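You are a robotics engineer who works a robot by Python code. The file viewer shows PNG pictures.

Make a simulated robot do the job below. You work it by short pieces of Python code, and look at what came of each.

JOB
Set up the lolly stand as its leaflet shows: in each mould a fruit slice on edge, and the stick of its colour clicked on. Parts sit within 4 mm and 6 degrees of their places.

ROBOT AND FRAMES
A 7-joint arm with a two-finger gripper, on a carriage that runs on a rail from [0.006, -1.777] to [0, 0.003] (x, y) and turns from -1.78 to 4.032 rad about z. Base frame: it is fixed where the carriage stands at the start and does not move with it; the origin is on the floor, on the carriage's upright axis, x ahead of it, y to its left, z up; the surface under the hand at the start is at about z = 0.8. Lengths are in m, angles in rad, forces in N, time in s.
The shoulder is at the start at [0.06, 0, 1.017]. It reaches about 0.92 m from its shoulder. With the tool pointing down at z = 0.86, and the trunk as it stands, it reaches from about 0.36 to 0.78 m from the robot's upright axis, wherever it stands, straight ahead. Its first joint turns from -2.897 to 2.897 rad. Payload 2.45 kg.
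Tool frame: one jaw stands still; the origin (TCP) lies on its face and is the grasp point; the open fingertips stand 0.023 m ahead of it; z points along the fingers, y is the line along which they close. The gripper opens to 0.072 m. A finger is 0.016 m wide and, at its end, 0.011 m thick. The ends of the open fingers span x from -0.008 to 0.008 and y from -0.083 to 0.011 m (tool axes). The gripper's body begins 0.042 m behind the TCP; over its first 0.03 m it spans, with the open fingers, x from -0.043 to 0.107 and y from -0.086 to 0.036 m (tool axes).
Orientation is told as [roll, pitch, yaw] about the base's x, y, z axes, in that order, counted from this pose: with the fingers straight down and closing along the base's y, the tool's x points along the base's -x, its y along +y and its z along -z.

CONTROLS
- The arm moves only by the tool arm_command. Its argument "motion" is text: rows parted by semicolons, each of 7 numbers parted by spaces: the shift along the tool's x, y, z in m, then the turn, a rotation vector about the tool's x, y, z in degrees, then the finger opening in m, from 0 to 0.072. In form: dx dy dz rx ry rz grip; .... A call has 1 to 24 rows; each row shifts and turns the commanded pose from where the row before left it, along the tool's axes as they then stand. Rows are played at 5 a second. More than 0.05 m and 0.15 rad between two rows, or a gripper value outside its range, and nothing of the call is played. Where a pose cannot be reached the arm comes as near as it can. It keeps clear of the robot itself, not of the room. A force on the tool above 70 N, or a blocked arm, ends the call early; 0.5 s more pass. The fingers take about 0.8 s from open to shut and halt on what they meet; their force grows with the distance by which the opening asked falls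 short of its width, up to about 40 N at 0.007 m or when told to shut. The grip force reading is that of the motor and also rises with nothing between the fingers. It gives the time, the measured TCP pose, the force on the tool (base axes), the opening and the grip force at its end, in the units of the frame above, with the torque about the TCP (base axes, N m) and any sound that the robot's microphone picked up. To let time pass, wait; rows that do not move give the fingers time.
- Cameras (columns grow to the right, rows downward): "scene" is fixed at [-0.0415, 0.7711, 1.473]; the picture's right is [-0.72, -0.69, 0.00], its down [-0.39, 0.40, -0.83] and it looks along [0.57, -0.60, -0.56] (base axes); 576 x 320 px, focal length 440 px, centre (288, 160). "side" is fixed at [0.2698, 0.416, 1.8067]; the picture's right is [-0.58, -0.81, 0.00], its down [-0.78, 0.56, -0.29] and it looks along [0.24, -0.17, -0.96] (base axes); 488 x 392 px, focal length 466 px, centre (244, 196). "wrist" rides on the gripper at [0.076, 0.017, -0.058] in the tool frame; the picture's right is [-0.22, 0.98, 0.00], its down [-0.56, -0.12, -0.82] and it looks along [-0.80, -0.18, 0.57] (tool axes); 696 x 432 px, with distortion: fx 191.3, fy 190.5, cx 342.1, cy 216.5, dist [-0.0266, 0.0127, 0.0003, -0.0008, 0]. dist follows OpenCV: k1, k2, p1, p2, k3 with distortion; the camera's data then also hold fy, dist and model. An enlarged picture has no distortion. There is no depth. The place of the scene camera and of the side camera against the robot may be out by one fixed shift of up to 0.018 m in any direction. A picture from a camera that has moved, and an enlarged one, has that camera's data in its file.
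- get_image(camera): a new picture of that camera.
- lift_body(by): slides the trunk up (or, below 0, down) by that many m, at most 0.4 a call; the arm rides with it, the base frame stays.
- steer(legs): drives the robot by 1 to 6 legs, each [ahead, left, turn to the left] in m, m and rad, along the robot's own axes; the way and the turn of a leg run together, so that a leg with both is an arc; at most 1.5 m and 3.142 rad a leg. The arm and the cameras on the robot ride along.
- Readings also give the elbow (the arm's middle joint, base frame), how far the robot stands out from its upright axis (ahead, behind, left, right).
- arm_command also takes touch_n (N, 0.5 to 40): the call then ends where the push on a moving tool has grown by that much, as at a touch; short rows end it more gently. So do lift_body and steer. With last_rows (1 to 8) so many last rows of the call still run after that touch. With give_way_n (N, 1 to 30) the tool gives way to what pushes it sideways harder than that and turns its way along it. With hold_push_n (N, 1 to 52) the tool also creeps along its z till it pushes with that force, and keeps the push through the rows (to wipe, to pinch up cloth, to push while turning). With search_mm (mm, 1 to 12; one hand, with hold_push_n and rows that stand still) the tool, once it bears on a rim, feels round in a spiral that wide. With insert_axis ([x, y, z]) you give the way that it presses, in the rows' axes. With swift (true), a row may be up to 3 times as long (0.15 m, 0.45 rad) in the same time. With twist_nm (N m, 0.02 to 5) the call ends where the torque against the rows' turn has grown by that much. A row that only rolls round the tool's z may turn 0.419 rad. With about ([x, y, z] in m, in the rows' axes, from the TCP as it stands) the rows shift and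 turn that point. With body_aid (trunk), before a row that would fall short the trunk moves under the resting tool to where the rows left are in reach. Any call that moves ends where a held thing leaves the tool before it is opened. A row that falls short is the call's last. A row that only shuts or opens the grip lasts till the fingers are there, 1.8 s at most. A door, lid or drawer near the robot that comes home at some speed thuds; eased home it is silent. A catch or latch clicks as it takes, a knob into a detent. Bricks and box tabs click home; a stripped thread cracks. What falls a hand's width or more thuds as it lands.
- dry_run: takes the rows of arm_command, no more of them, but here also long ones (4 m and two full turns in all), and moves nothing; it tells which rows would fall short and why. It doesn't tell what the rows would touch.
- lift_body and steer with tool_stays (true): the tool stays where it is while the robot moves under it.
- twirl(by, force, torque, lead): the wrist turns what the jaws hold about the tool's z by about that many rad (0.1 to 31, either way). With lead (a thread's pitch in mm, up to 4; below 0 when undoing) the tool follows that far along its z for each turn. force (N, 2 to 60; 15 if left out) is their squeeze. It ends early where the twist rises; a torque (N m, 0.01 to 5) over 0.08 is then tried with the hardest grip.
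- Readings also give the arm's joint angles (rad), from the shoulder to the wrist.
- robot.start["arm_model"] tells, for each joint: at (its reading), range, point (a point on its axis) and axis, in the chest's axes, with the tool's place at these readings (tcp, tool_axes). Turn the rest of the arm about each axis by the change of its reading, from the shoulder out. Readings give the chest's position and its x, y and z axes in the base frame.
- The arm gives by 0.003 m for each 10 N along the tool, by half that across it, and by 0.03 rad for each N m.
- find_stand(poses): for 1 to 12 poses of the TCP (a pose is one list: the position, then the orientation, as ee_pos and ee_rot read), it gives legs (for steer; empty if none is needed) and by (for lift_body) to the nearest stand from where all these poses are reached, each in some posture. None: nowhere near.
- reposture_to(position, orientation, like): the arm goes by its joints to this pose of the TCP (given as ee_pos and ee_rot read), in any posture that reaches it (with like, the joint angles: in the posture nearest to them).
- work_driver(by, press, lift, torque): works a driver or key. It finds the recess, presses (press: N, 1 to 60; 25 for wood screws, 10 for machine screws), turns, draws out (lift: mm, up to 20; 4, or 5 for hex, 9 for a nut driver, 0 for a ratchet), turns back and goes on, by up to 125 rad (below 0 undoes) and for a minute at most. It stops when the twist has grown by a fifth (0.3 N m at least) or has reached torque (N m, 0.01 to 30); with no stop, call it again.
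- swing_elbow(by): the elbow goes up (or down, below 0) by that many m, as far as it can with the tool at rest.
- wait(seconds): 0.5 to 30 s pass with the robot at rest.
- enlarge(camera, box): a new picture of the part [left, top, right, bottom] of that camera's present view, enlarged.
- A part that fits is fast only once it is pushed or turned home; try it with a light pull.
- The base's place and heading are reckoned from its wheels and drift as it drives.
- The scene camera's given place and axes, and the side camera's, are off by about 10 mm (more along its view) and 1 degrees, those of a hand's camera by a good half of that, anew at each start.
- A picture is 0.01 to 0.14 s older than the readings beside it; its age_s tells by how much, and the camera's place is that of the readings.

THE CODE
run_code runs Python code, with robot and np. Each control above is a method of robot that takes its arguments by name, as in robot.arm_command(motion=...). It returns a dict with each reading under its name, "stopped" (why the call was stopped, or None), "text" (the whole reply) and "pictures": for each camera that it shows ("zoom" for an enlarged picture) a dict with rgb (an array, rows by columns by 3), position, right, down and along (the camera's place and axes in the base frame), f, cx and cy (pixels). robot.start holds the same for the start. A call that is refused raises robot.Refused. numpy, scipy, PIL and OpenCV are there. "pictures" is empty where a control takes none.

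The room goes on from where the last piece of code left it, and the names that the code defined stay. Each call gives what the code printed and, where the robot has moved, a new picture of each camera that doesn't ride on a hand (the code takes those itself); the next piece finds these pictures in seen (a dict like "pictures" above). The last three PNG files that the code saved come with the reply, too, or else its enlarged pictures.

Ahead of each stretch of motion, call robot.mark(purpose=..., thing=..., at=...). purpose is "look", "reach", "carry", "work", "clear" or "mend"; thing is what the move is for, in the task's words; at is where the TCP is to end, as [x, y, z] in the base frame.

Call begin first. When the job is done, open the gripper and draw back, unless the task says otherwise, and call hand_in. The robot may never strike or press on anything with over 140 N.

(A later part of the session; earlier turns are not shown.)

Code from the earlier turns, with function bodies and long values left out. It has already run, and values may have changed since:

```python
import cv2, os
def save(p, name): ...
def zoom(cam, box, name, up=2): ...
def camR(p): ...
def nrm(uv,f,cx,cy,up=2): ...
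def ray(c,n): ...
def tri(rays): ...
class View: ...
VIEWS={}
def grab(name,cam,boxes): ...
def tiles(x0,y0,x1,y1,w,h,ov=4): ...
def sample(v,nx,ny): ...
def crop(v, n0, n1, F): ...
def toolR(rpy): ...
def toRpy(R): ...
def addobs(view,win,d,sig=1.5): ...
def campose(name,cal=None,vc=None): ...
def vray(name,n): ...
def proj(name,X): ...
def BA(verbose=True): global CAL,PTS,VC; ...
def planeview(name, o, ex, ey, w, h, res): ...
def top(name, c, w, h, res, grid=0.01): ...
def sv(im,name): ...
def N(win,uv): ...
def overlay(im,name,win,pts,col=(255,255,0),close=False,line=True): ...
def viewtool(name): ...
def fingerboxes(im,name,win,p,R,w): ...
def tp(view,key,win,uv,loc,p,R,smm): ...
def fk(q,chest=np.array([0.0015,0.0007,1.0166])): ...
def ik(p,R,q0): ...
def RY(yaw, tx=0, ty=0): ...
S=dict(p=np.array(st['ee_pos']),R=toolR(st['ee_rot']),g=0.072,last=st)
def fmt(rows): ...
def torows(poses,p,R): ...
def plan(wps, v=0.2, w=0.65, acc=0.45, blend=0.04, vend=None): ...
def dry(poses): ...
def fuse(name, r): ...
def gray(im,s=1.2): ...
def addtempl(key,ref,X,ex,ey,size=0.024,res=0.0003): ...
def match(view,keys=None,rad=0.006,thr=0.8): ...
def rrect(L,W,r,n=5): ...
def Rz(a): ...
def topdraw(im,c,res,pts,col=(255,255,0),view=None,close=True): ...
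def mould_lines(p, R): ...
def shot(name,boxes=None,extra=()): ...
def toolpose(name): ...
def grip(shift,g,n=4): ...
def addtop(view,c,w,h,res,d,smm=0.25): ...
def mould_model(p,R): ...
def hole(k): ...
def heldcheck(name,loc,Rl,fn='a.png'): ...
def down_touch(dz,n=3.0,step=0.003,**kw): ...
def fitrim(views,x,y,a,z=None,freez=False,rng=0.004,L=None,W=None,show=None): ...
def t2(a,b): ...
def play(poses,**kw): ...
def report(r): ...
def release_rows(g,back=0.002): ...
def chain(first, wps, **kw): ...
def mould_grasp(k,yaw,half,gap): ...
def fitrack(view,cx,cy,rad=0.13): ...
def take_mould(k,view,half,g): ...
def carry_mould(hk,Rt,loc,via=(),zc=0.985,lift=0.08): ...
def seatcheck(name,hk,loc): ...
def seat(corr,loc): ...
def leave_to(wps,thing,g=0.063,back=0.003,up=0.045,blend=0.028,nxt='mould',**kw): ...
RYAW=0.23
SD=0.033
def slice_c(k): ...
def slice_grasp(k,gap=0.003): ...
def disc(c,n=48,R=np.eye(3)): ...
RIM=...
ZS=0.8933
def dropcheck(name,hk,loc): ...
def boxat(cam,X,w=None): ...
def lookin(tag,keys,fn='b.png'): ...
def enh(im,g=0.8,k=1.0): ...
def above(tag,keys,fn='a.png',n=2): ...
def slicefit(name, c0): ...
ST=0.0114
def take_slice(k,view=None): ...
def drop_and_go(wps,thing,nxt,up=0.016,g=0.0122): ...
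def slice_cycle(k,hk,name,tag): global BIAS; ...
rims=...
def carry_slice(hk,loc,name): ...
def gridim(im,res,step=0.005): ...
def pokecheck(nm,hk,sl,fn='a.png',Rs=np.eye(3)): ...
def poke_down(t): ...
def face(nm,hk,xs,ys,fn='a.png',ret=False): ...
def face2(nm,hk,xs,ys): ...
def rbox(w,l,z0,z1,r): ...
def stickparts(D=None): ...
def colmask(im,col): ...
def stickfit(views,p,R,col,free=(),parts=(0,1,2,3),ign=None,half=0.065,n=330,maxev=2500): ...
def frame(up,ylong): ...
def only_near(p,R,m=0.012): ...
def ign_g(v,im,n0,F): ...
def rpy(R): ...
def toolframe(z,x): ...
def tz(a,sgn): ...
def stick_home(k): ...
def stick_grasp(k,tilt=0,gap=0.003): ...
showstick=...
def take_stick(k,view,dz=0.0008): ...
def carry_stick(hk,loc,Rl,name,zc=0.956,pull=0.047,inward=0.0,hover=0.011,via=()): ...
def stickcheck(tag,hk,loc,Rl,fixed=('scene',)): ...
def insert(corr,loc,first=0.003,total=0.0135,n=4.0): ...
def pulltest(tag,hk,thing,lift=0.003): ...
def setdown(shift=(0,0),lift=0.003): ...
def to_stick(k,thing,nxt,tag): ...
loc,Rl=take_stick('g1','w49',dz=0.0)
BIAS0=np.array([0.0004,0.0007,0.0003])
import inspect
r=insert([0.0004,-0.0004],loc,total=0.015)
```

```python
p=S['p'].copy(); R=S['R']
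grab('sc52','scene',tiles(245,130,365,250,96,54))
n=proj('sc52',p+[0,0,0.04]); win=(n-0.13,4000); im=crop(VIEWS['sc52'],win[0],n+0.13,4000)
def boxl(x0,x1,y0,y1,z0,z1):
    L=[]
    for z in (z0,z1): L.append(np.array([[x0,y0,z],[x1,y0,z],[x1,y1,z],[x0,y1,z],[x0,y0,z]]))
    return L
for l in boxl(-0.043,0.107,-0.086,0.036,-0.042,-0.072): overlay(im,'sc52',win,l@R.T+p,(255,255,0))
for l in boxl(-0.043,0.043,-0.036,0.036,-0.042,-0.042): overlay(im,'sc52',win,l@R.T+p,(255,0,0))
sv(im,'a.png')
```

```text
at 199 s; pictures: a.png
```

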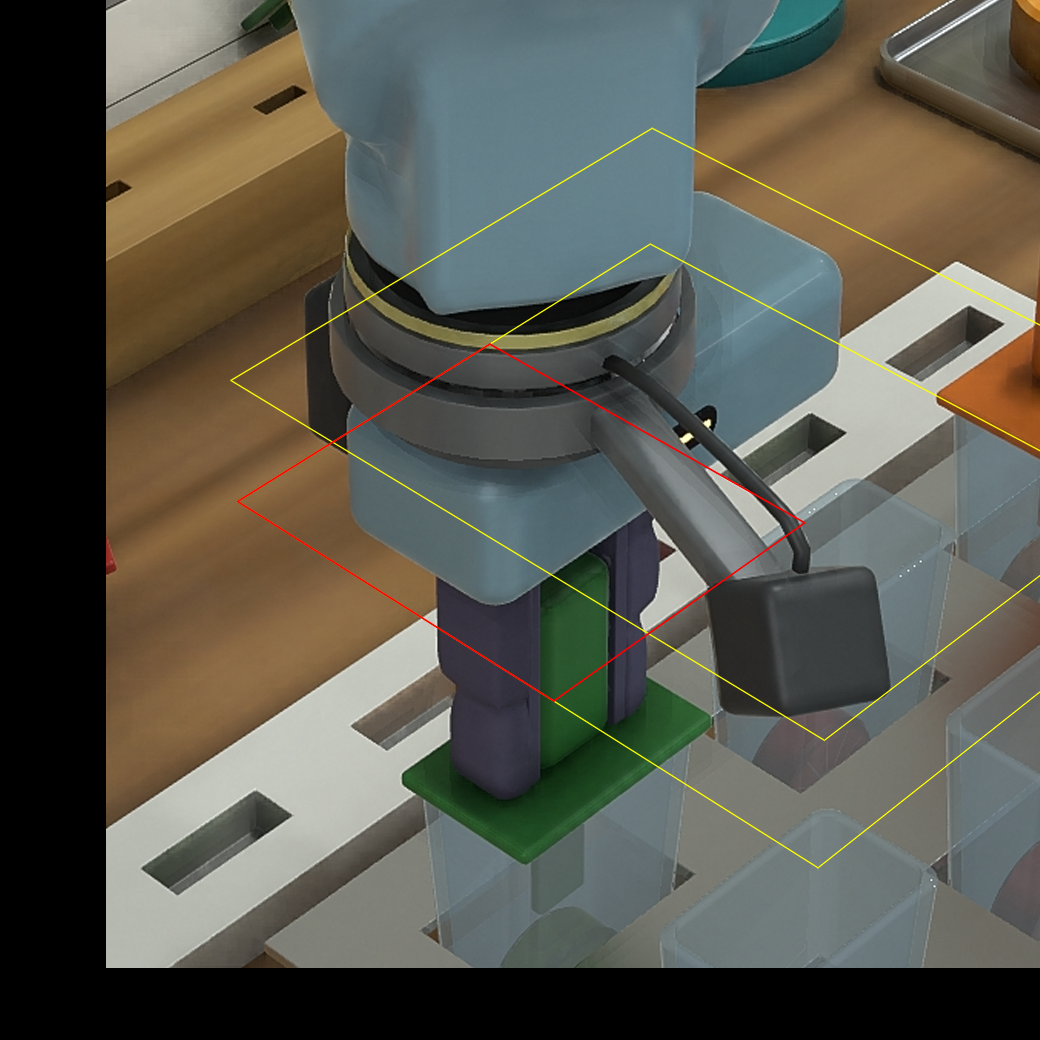

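```python
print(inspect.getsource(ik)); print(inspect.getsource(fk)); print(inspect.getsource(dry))
q=np.array(S['last']['joint angles']); 
for dq in (0,-0.5):
    q2=q.copy(); q2[6]+=dq; o=fk(q2); print(o[0],rpy(o[1]))
print(robot.start['arm_model'] if not isinstance(robot.start['arm_model'],str) else robot.start['arm_model'][:1500])
print(RYAW, hole('Sn'), BIAS0, SD, ST)
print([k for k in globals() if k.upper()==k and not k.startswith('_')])
```

```text
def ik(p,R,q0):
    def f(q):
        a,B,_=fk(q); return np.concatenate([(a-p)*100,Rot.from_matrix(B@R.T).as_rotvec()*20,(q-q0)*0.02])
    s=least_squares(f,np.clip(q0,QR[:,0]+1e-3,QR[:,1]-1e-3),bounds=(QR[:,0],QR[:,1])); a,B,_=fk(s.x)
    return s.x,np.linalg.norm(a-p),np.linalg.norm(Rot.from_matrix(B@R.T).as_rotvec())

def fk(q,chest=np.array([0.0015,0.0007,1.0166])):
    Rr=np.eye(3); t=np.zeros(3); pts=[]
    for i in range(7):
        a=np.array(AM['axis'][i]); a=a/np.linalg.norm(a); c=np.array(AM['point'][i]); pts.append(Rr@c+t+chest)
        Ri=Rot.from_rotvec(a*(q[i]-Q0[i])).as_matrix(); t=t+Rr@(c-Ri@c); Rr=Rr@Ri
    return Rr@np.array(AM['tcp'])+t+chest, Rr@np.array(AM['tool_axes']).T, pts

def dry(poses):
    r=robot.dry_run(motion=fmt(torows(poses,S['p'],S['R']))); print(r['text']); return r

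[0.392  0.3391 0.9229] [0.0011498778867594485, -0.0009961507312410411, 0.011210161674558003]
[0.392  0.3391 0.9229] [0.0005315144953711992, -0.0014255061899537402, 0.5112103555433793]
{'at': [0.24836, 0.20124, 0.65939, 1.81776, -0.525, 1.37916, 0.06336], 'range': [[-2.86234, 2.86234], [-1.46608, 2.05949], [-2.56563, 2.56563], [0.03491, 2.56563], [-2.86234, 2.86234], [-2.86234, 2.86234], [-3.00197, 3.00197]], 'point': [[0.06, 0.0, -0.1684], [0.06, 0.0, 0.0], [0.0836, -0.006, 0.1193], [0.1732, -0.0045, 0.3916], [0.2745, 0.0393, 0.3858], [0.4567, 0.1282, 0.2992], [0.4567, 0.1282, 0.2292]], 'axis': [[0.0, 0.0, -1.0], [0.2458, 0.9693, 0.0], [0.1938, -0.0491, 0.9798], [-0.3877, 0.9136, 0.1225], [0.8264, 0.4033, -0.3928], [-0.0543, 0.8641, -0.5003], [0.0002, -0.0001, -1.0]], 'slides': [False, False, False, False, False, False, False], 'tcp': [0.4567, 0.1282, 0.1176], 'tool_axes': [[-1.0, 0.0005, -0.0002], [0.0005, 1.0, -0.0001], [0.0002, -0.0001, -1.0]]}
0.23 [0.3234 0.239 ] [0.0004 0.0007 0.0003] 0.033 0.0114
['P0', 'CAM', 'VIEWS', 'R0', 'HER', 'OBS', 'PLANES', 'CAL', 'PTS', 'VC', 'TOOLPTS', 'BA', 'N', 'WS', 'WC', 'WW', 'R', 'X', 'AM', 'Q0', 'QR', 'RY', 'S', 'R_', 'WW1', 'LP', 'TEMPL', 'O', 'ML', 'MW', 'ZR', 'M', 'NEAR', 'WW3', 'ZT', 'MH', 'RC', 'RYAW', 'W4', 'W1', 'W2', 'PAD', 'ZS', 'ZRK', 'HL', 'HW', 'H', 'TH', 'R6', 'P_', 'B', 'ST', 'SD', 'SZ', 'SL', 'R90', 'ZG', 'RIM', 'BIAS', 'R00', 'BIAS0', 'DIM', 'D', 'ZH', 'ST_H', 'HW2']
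at 199 s; pictures: none, as the robot has not moved
```

```python
R180=RY(180+RYAW); Rm=RY(90)
p0=S['p'].copy(); R=S['R']; rel,_=release_rows(0.032,0.003); q=p0+R[:,1]*0.003+[0,0,0.058]
hov=np.array([0.3252,0.2335,0.926])
path=chain(rel,[(q,),((0.345,0.275,0.978),Rm,0.012),(hov,R180,0.001)],blend=0.02,w=0.72)
print(len(path))
for a,Rr_,g in path: print(np.round(a,4),round(np.degrees(rpy(Rr_)[2]),1),round(g,4))
dry(path[:24]); 
r=robot.dry_run(motion=fmt(torows(path[::2]+[path[-1]],S['p'],S['R']))); print(r['text'])
```

```text
29
[0.3906 0.3372 0.9222] 0.4 0.032
[0.3906 0.3387 0.9222] 0.4 0.032
[0.3906 0.3389 0.9309] 0.4 0.032
[0.3906 0.3396 0.9564] 0.4 0.032
[0.389  0.338  0.9797] 3.5 0.0313
[0.385  0.3322 0.9799] 11.4 0.0296
[0.3809 0.3264 0.9797] 19.4 0.0278
[0.3768 0.3206 0.9795] 27.4 0.026
[0.3728 0.3148 0.9793] 35.4 0.0242
[0.3687 0.3089 0.9791] 43.4 0.0224
[0.3646 0.3031 0.9789] 51.4 0.0206
[0.3606 0.2973 0.9788] 59.4 0.0188
[0.3565 0.2915 0.9786] 67.4 0.0171
[0.3524 0.2856 0.9784] 75.4 0.0153
[0.3484 0.2798 0.9782] 83.4 0.0135
[0.3448 0.2745 0.977 ] 91.4 0.0119
[0.3429 0.2707 0.9726] 99.4 0.0109
[0.3412 0.267  0.968 ] 107.4 0.0099
[0.3394 0.2633 0.9634] 115.4 0.0089
[0.3377 0.2597 0.9588] 123.4 0.0079
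[0.3359 0.256  0.9542] 131.4 0.007
[0.3342 0.2523 0.9495] 139.4 0.006
[0.3324 0.2486 0.9449] 147.4 0.005
[0.3307 0.2449 0.9403] 155.4 0.004
[0.3289 0.2413 0.9357] 163.4 0.0031
[0.3273 0.2379 0.9315] 170.7 0.0022
[0.3261 0.2355 0.9285] 176.0 0.0015
[0.3254 0.234  0.9266] 179.1 0.0011
[0.3252 0.2335 0.926 ] -179.8 0.001
every row is in reach
every row is in reach
at 199 s; pictures: scene, side
```

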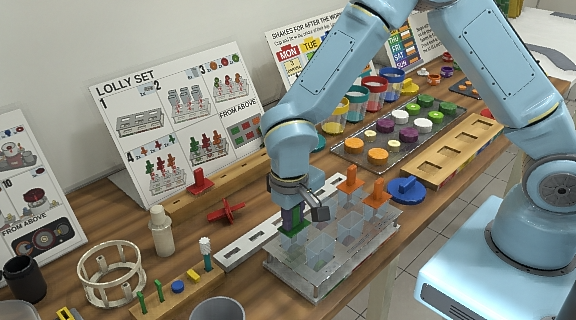

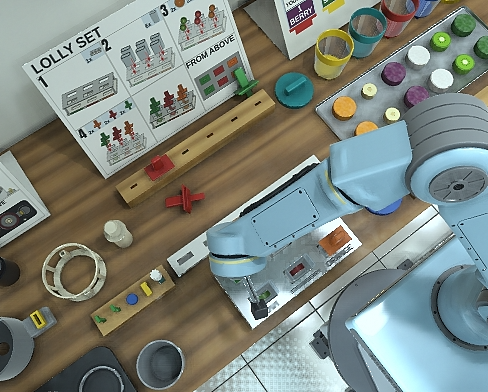

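```python
path=[(a,B_,0.032 if i<8 else 0.001) for i,(a,B_,g) in enumerate(path)]
robot.mark(purpose='clear',thing='green stick',at=q.tolist())
play(path[:1])
robot.mark(purpose='mend',thing='near strawberry slice',at=hov.tolist())
play(path[1:])
RIM['Sn']=(0.3234,0.2372,0.3,ZS)
pokecheck('w53','Sn',(0.3267,0.2343,0.8275))
```

```text
t 199.7 pos [0.3907 0.3383 0.9222] rpy [ 0.  -0.1  0.7] err mm [0.1 1.1 0. ] deg [ 0.   -0.06  0.25] F [-0.1, 0.5, -0.1] T [0.0, 0.0, 0.02] w 0.0312 0.1 q [-0.35, 0.64, 0.61, 1.94, -0.76, 0.85, 1.05]
    mean force: [0.04, 0.22, 0.41]
t 205.0 pos [0.329  0.2404 0.9354] rpy [  0.1   0.3 163.7] err mm [ 0.1 -0.9 -0.3] deg [-0.15 -0.31  0.33] F [-0.7, 0.1, 0.0] T [-0.02, 0.02, -0.01] w 0.0 31.4 q [0.18, 0.68, 1.21, 2.3, -1.2, 0.96, -1.42]
t 206.0 pos [0.3248 0.2334 0.9269] rpy [   0.1    0.3 -179.6] err mm [-0.4 -0.1  0.9] deg [-0.06 -0.29  0.15] F [0.4, -0.2, 0.3] T [-0.02, -0.02, -0.01] w 0.0 31.6 q [0.2, 0.72, 1.23, 2.34, -1.26, 0.96, -1.65]
rack [-0.0005 -0.0005] (np.float32(6.5), np.float32(11.1)) tool - rim mm [ 2.7221 -3.0685 34.1552] tool-cmd [0.9221 0.6315 1.4552]
at 206 s; pictures: scene, side, a.png
```

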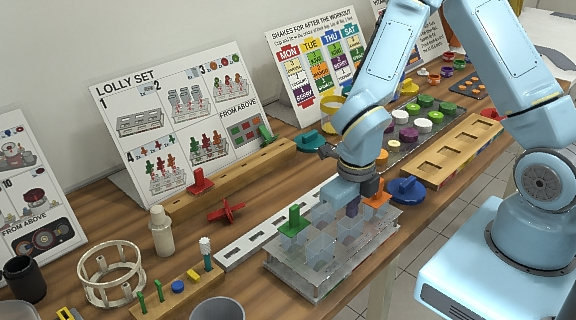

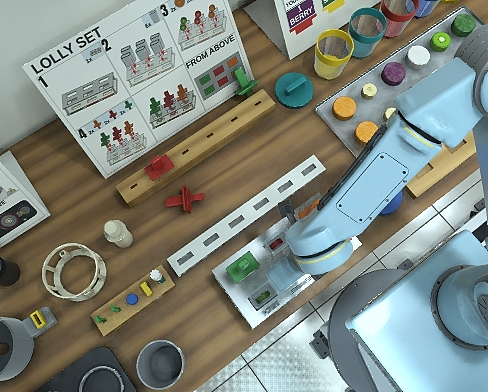

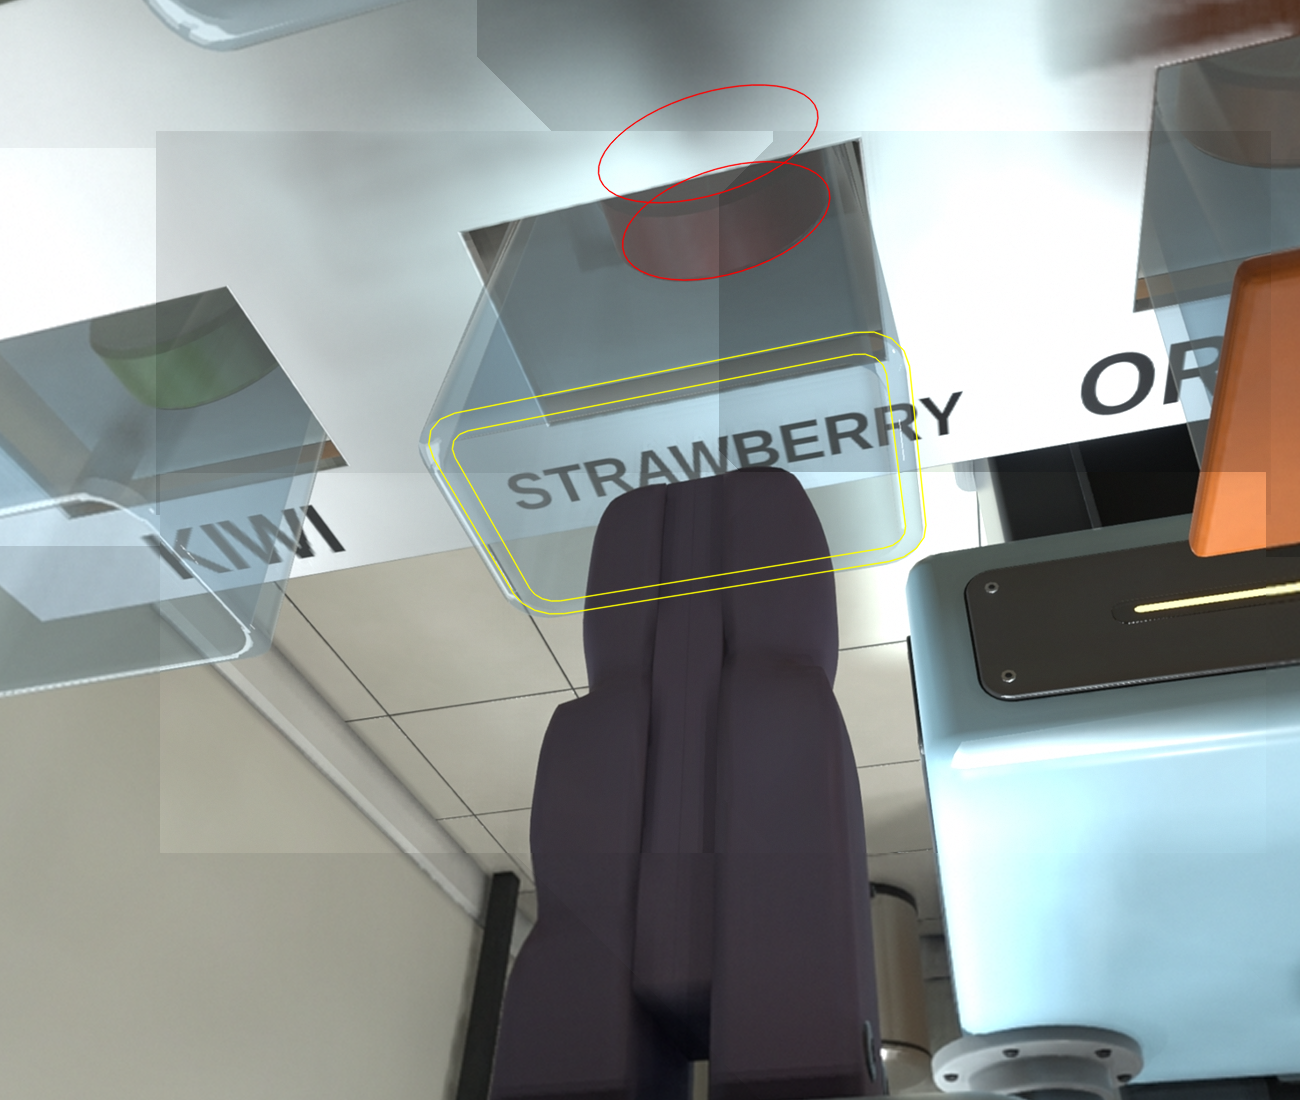

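```python
t=np.array([0.3243,0.2343,0.8702])
robot.mark(purpose='mend',thing='near strawberry slice',at=[0.3243,0.2343,0.867])
play(plan([((t[0],t[1],0.915),),(t,)],v=0.06,blend=0.005))
print(S['last']['contact_force'])
if np.linalg.norm(S['last']['contact_force'])<1.6:
    r=down_touch(0.0056,1.8,0.0008)
pokecheck('w54','Sn',(0.3267,0.2343,0.8275))
```

```text
t 207.7 pos [0.3254 0.2354 0.8698] rpy [   0.1    0.3 -179.7] err mm [ 1.1  1.1 -0.4] deg [-0.06 -0.29  0.09] F [0.0, -1.2, 0.8] T [0.0, -0.02, -0.01] w 0.0 31.7 q [0.08, 0.8, 1.06, 2.37, -1.45, 0.86, -1.45]
[0.0, -1.2, 0.8]
t 209.3 pos [0.3241 0.2356 0.8668] rpy [   0.1    0.3 -179.7] err mm [-0.2  1.3  0. ] deg [-0.06 -0.29  0.09] F [0.4, -0.4, -0.2] T [-0.04, 0.04, -0.01] w 0.0 33.7 q [0.07, 0.81, 1.05, 2.37, -1.46, 0.85, -1.44]
    stopped in row 6: the force on the tool changed by as much as was asked; the commanded pose now lies on the row's line, as far along as the tool got
rack [-0.     -0.0006] (np.float32(7.9), np.float32(5.8)) tool - rim mm [  1.4806  -2.1506 -25.7237] tool-cmd [0.5806 0.7494 0.7763]
at 209 s; pictures: scene, side, a.png
```

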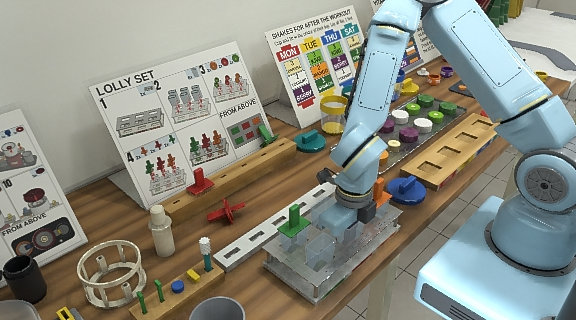

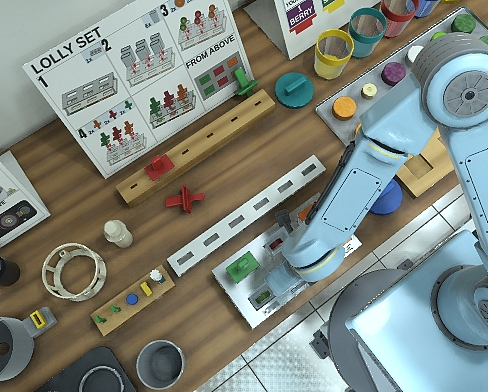

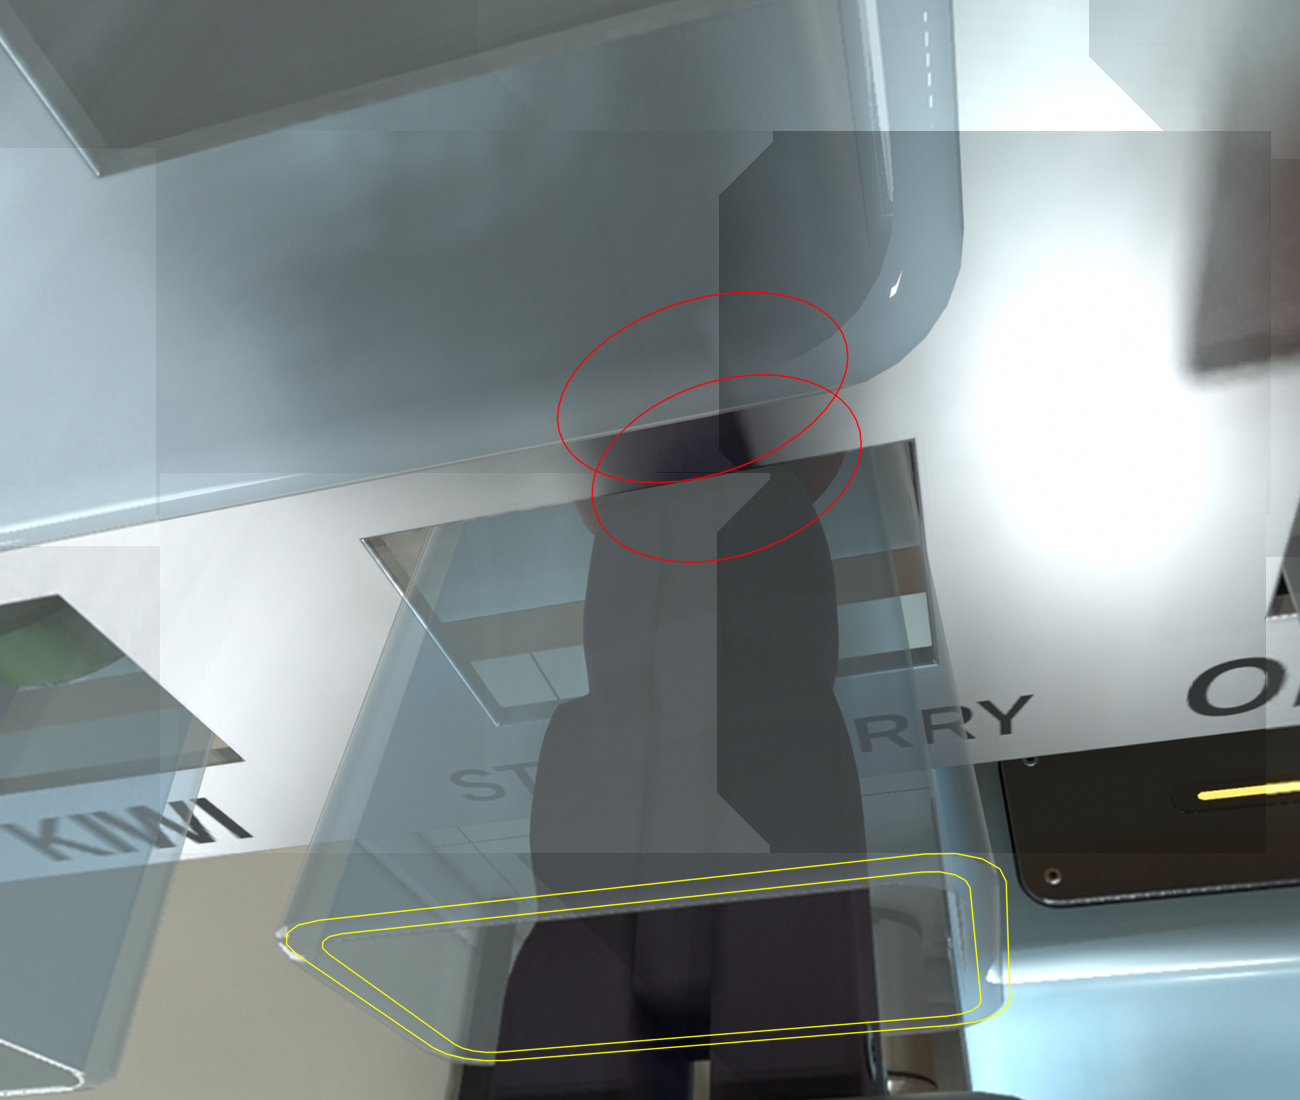

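```python
def slicecrop(nm,hk,sl,n0=(-0.35,-0.5),n1=(0.25,-0.05),F=2000,gain=3.0,Rs=np.eye(3)):
    d,q=fitrack(nm,*hole(hk)); win=(n0,F); im=crop(VIEWS[nm],n0,n1,F).astype(float)
    red=im[...,0]-0.5*(im[...,1]+im[...,2]); red=cv2.GaussianBlur(red,(0,0),2); lo,hi=np.percentile(red,[2,99.7]); a=np.clip((red-lo)/(hi-lo)*255,0,255).astype(np.uint8); a=np.dstack([a]*3).copy()
    for l in disc(np.array(sl)+[d[0],d[1],0],R=Rs): overlay(a,nm,win,l,(255,0,0))
    return a
sv(slicecrop('w54','Sn',(0.3267,0.2362,0.8275)),'a.png')
c=np.array([0.3267,0.2362,0.8275])
grab('sc54','scene',[boxat('scene',c+[0,0,0.01])]); n=proj('sc54',c+[0,0,0.01]); win=(n-0.05,9000); im=enh(crop(VIEWS['sc54'],win[0],n+0.05,9000))
for l in disc(c): overlay(im,'sc54',win,l,(255,255,0))
sv(im,'b.png')
```

```text
at 209 s; pictures: a.png, b.png
```

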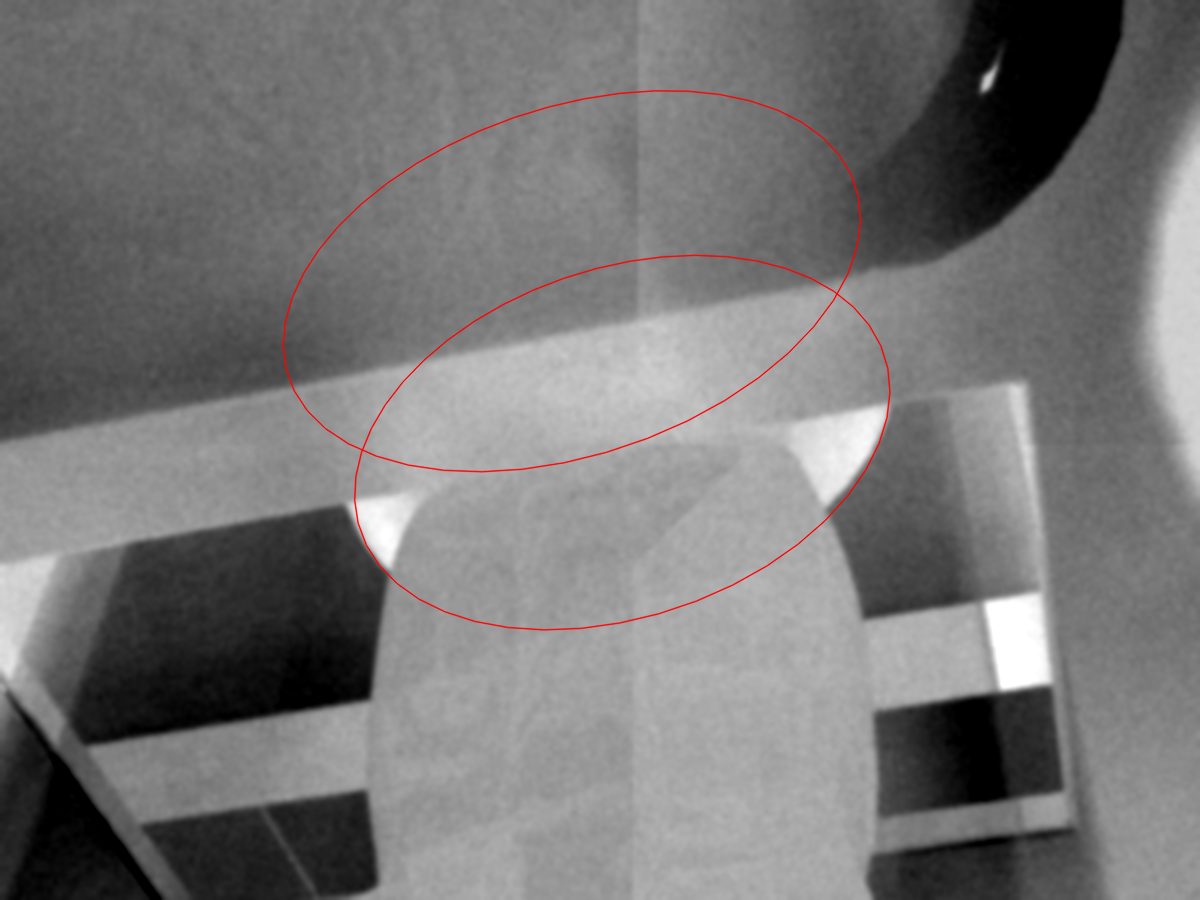

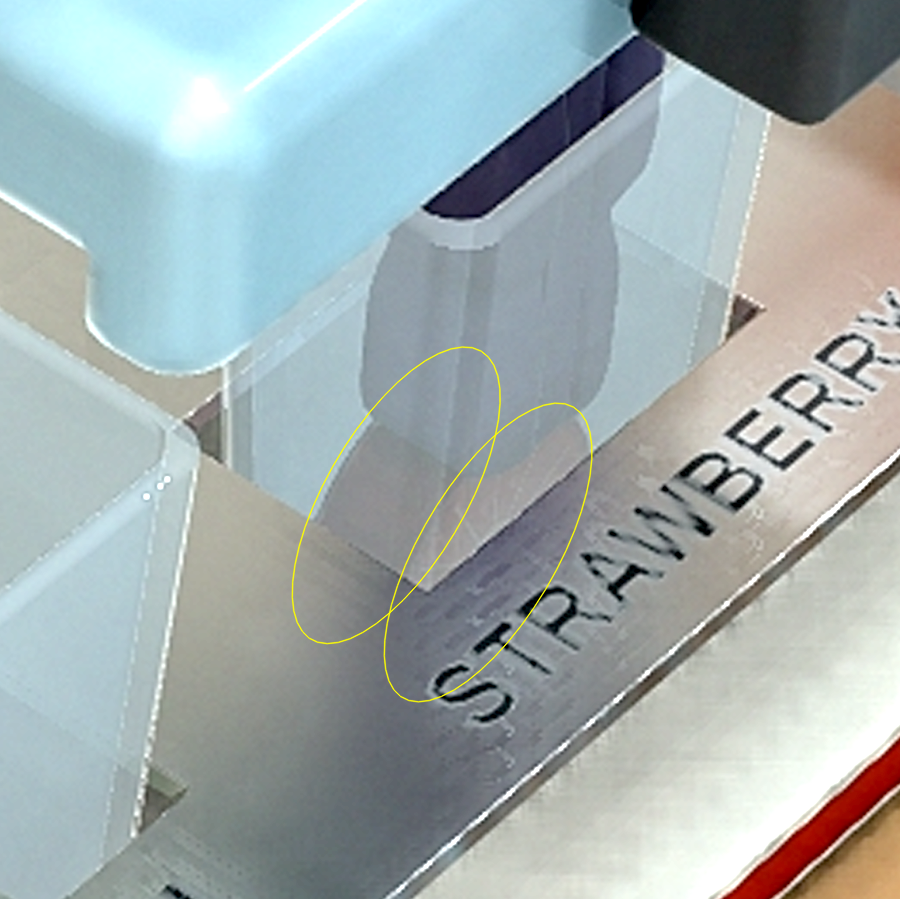

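```python
p0=S['p'].copy()
robot.mark(purpose='mend',thing='near strawberry slice',at=(p0+[0,0.002,-0.0005]).tolist())
play([(p0+d,S['R'],S['g']) for d in (np.array([0,0.0003,-0.0005]),np.array([0,0.0011,-0.0005]),np.array([0,0.002,-0.0005]))])
shot('w55',tiles(230,100,440,236,116,72,8)+tiles(116,0,580,290,232,144,10))
shot('w55',tiles(116,0,580,290,232,144,10),extra=tiles(230,100,440,236,116,72,8))
sv(slicecrop('w55','Sn',(0.3267,0.2375,0.8275)),'a.png')
c=np.array([0.3267,0.2375,0.8275])
grab('sc55','scene',[boxat('scene',c+[0,0,0.01])]); n=proj('sc55',c+[0,0,0.01]); win=(n-0.05,9000); im=enh(crop(VIEWS['sc55'],win[0],n+0.05,9000))
for l in disc(c): overlay(im,'sc55',win,l,(255,255,0))
sv(im,'b.png')
```

```text
t 210.0 pos [0.3248 0.2355 0.8669] rpy [   0.1    0.3 -179.7] err mm [ 0.5 -0.8  0.6] deg [-0.06 -0.29  0.09] F [0.8, -0.5, 3.5] T [-0.05, 0.02, 0.04] w 0.0 33.8 q [0.07, 0.81, 1.05, 2.37, -1.46, 0.85, -1.44]
at 210 s; pictures: scene, side, a.png, b.png
```

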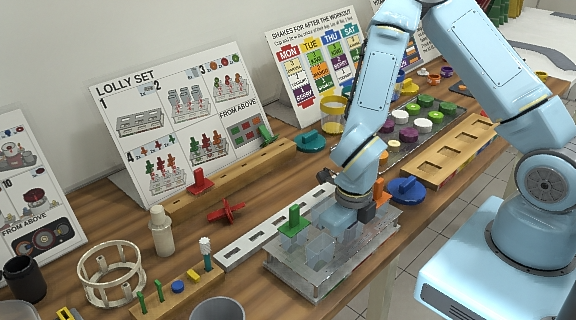

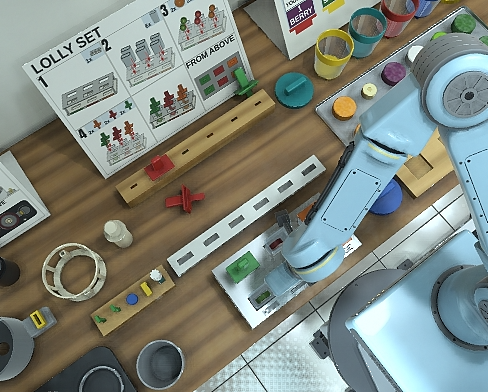

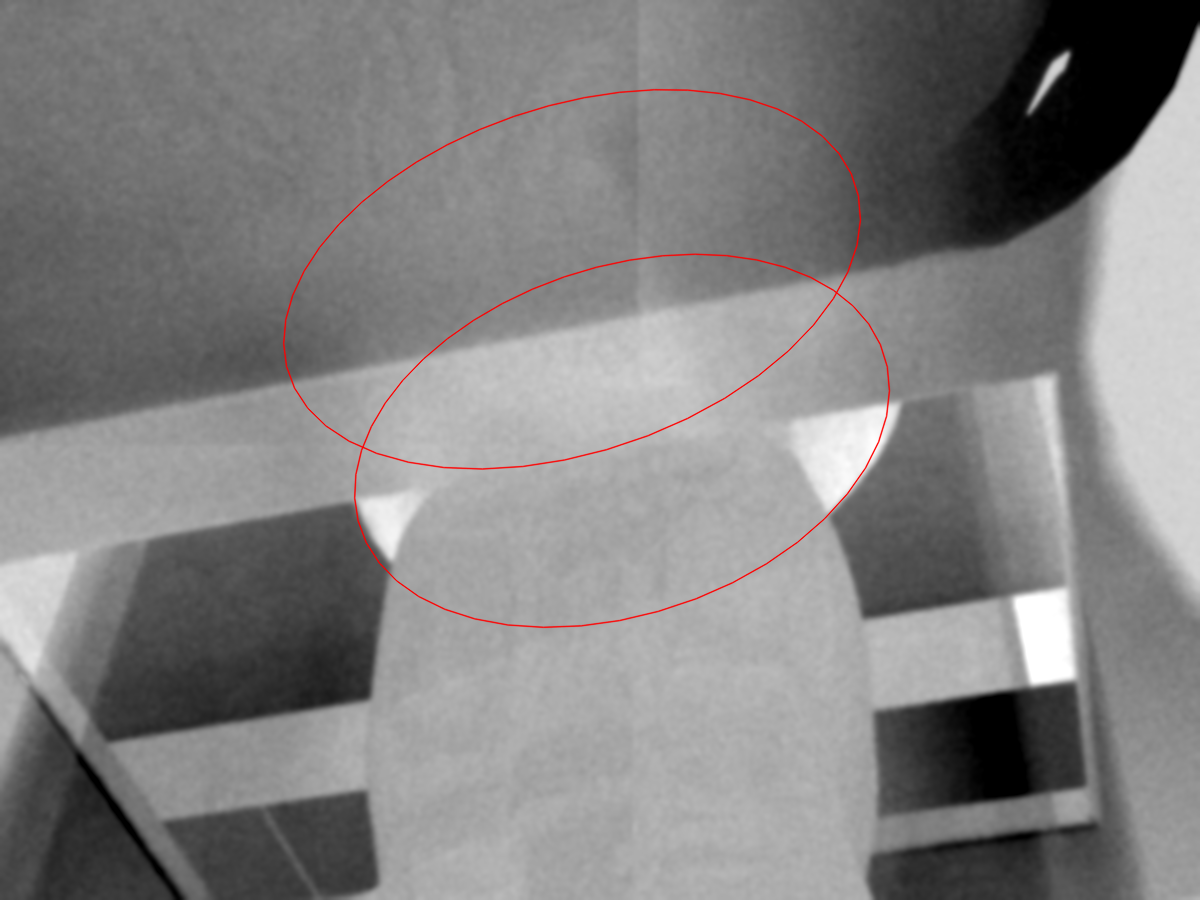

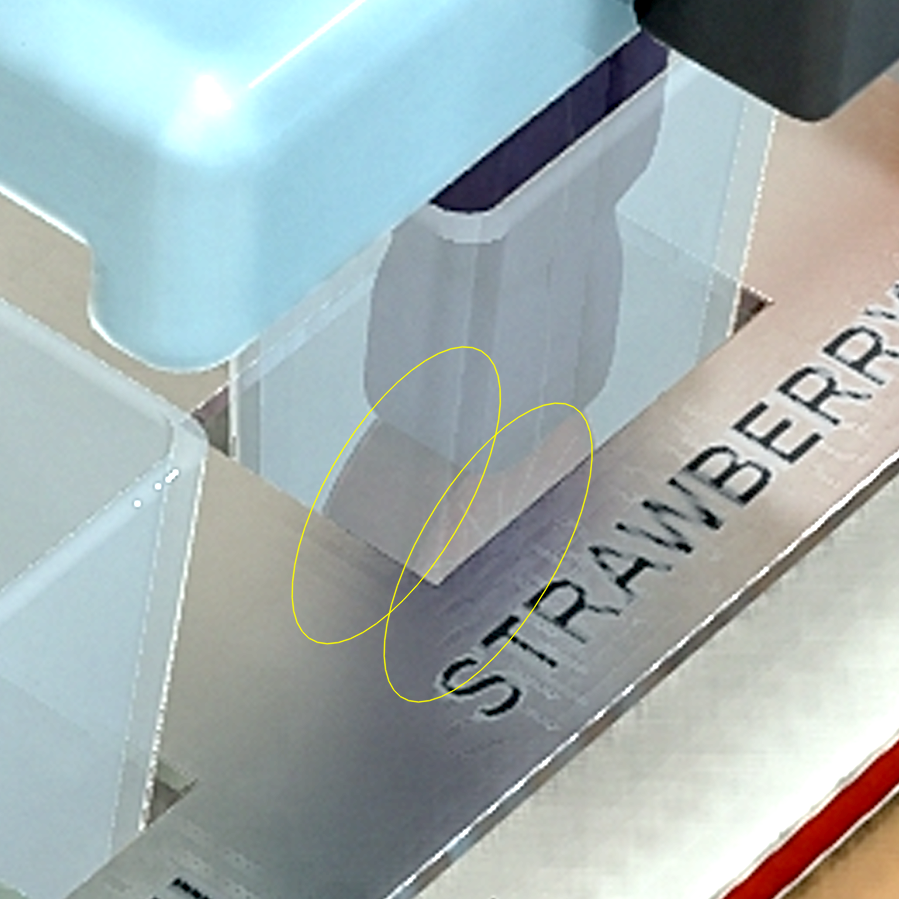

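```python
p0=S['p'].copy()
robot.mark(purpose='clear',thing='near strawberry slice',at=[p0[0],p0[1],0.926])
first=[(p0+[0,0.0001*i,z],S['R'],S['g']) for i,z in enumerate((0.0005,0.001,0.0016,0.0024,0.004))]
play(chain(first,[((p0[0],p0[1]+0.0004,0.926),)],v=0.1))
pokecheck('w56','Sn',(0.3267,0.2369,0.8275))
sv(slicecrop('w56','Sn',(0.3267,0.2369,0.8275),n0=(-0.35,-0.75),n1=(0.25,-0.3)),'b.png')
```

```text
t 212.5 pos [0.3224 0.2366 0.9278] rpy [   0.1    0.3 -179.7] err mm [-1.9 -0.1  1.8] deg [-0.06 -0.29  0.09] F [0.0, -0.4, 0.9] T [0.0, 0.01, 0.02] w 0.0 31.2 q [0.18, 0.7, 1.21, 2.33, -1.24, 0.94, -1.65]
rack [-0.     -0.0004] (np.float32(6.2), np.float32(10.2)) tool - rim mm [ 1.1212 -0.4537 34.8232] tool-cmd [0.2212 0.0463 2.1232]
at 212 s; pictures: scene, side, a.png, b.png
```

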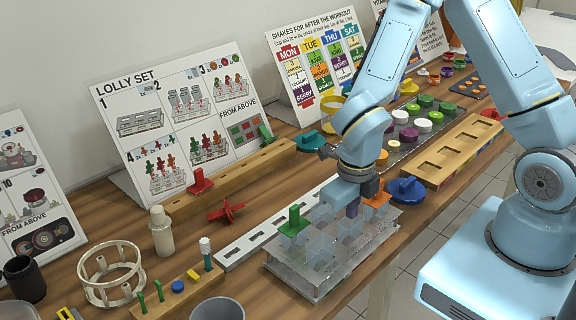

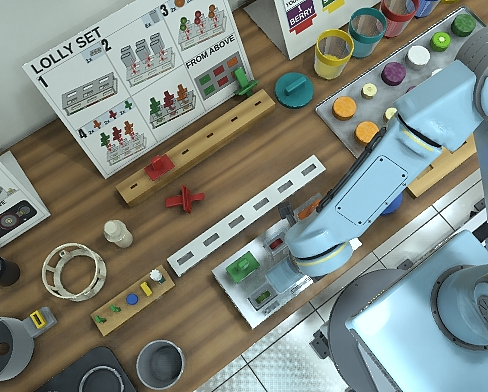

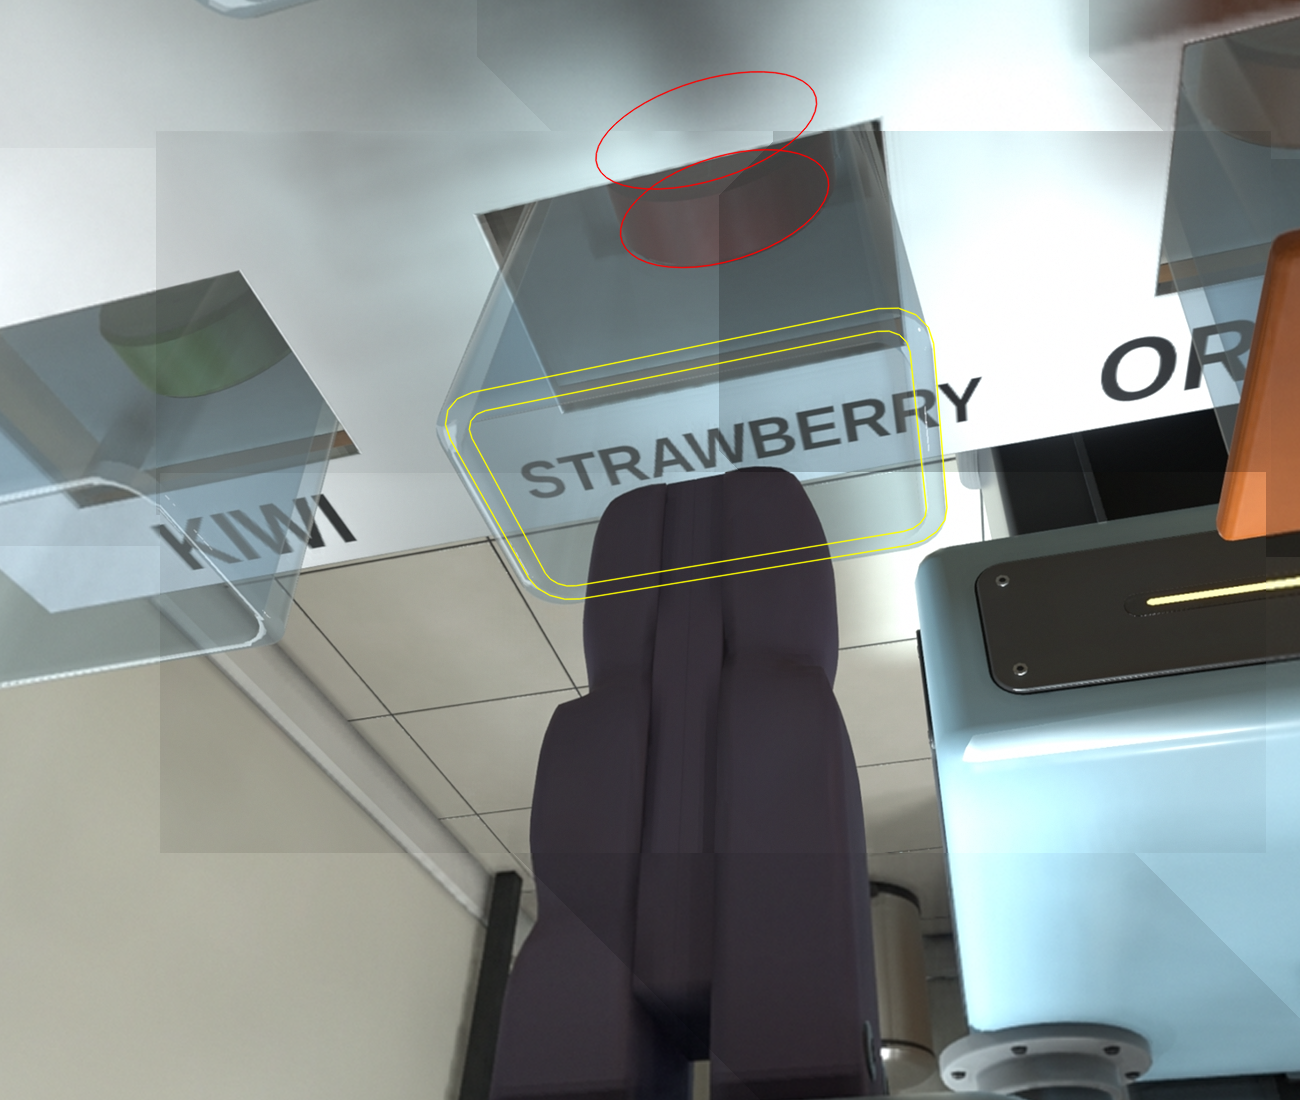

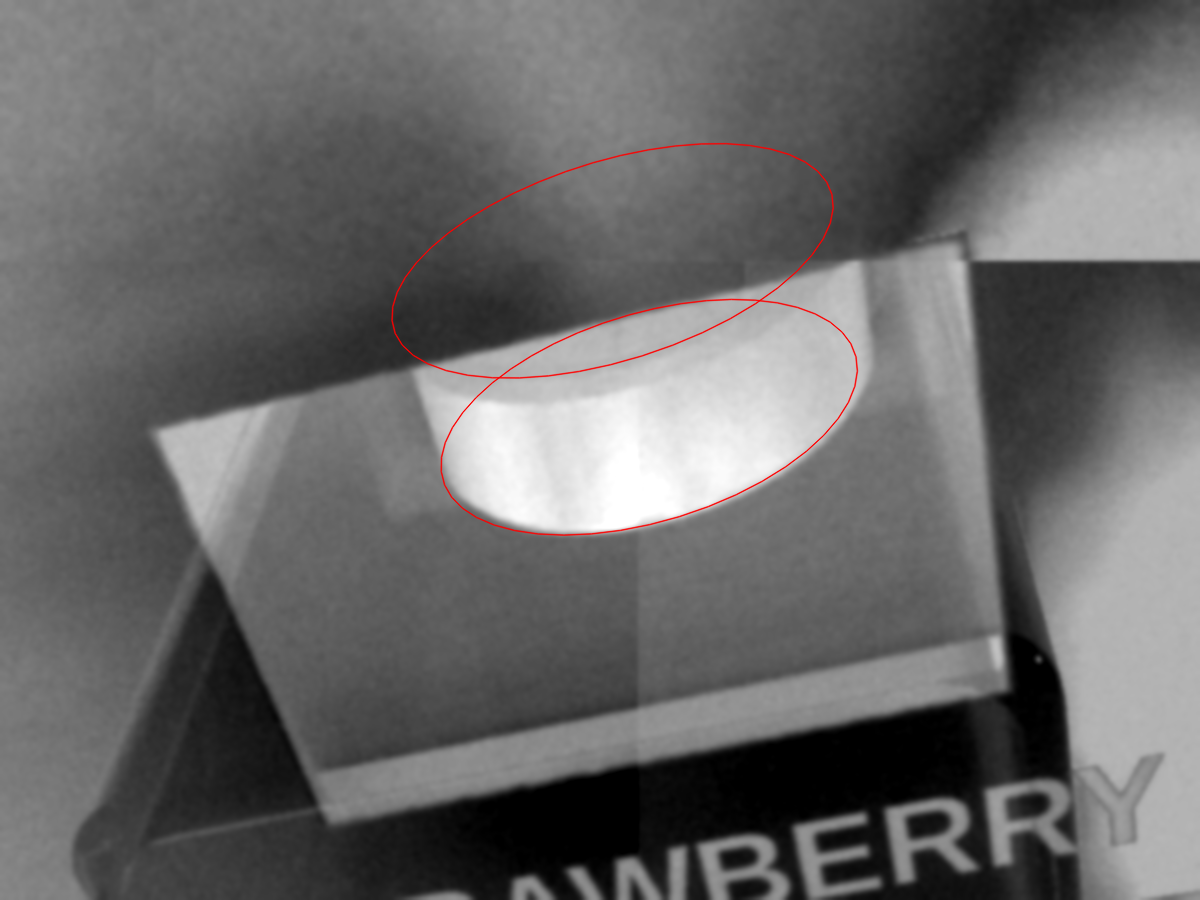

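```python
gp,Rg_=stick_grasp('r1'); gp=gp-BIAS0
path=plan([((0.345,0.240,0.975),RY(160)),((0.50,0.29,0.98),RY(80)),(gp+[-0.004,0,0.085],Rg_),(gp+[0,0,0.05],),(gp,)],blend=0.025,w=0.72)
path=[(a,B_,0.001 if i<10 else 0.034) for i,(a,B_,g) in enumerate(path)]
print(len(path))
r=robot.dry_run(motion=fmt(torows(path[1::2]+[path[-1]],S['p'],S['R']))); print(r['text']); assert 'every row' in r['text']
robot.mark(purpose='reach',thing='red stick',at=gp.tolist())
play(path)
nm='w57'; shot(nm,tiles(116,0,580,290,232,144,10),extra=tiles(230,100,440,260,116,72,8))
showstick(nm,stick_home('r1')+[0.0003,0,0.0008],Rz(RYAW)); p,Rt=toolpose(nm); print(p-S['p'],Rt.T@(stick_home('r1')-p))
above('57',['Sn','Sf'],'b.png',n=2)
```

```text
27
every row is in reach
t 217.7 pos [0.6756 0.3549 0.9248] rpy [0.1 0.2 0.5] err mm [-0.6  0.7  1.8] deg [0.06 0.23 0.23] F [-0.1, -0.8, 1.0] T [0.01, -0.05, 0.01] w 0.034 0.1 q [-0.39, 1.19, 0.47, 0.65, -0.93, 1.64, 0.17]
t 218.6 pos [0.677  0.3546 0.8768] rpy [0.1 0.2 0.6] err mm [0.4 0.4 2.6] deg [0.06 0.23 0.34] F [0.0, 0.4, 0.3] T [0.02, 0.0, 0.0] w 0.034 0.0 q [-0.39, 1.23, 0.47, 0.69, -0.9, 1.53, 0.23]
[-0.0002  0.0018  0.003 ] [-0.0006 -0.0151  0.0312]
at 219 s; pictures: scene, side, a.png, b.png
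```

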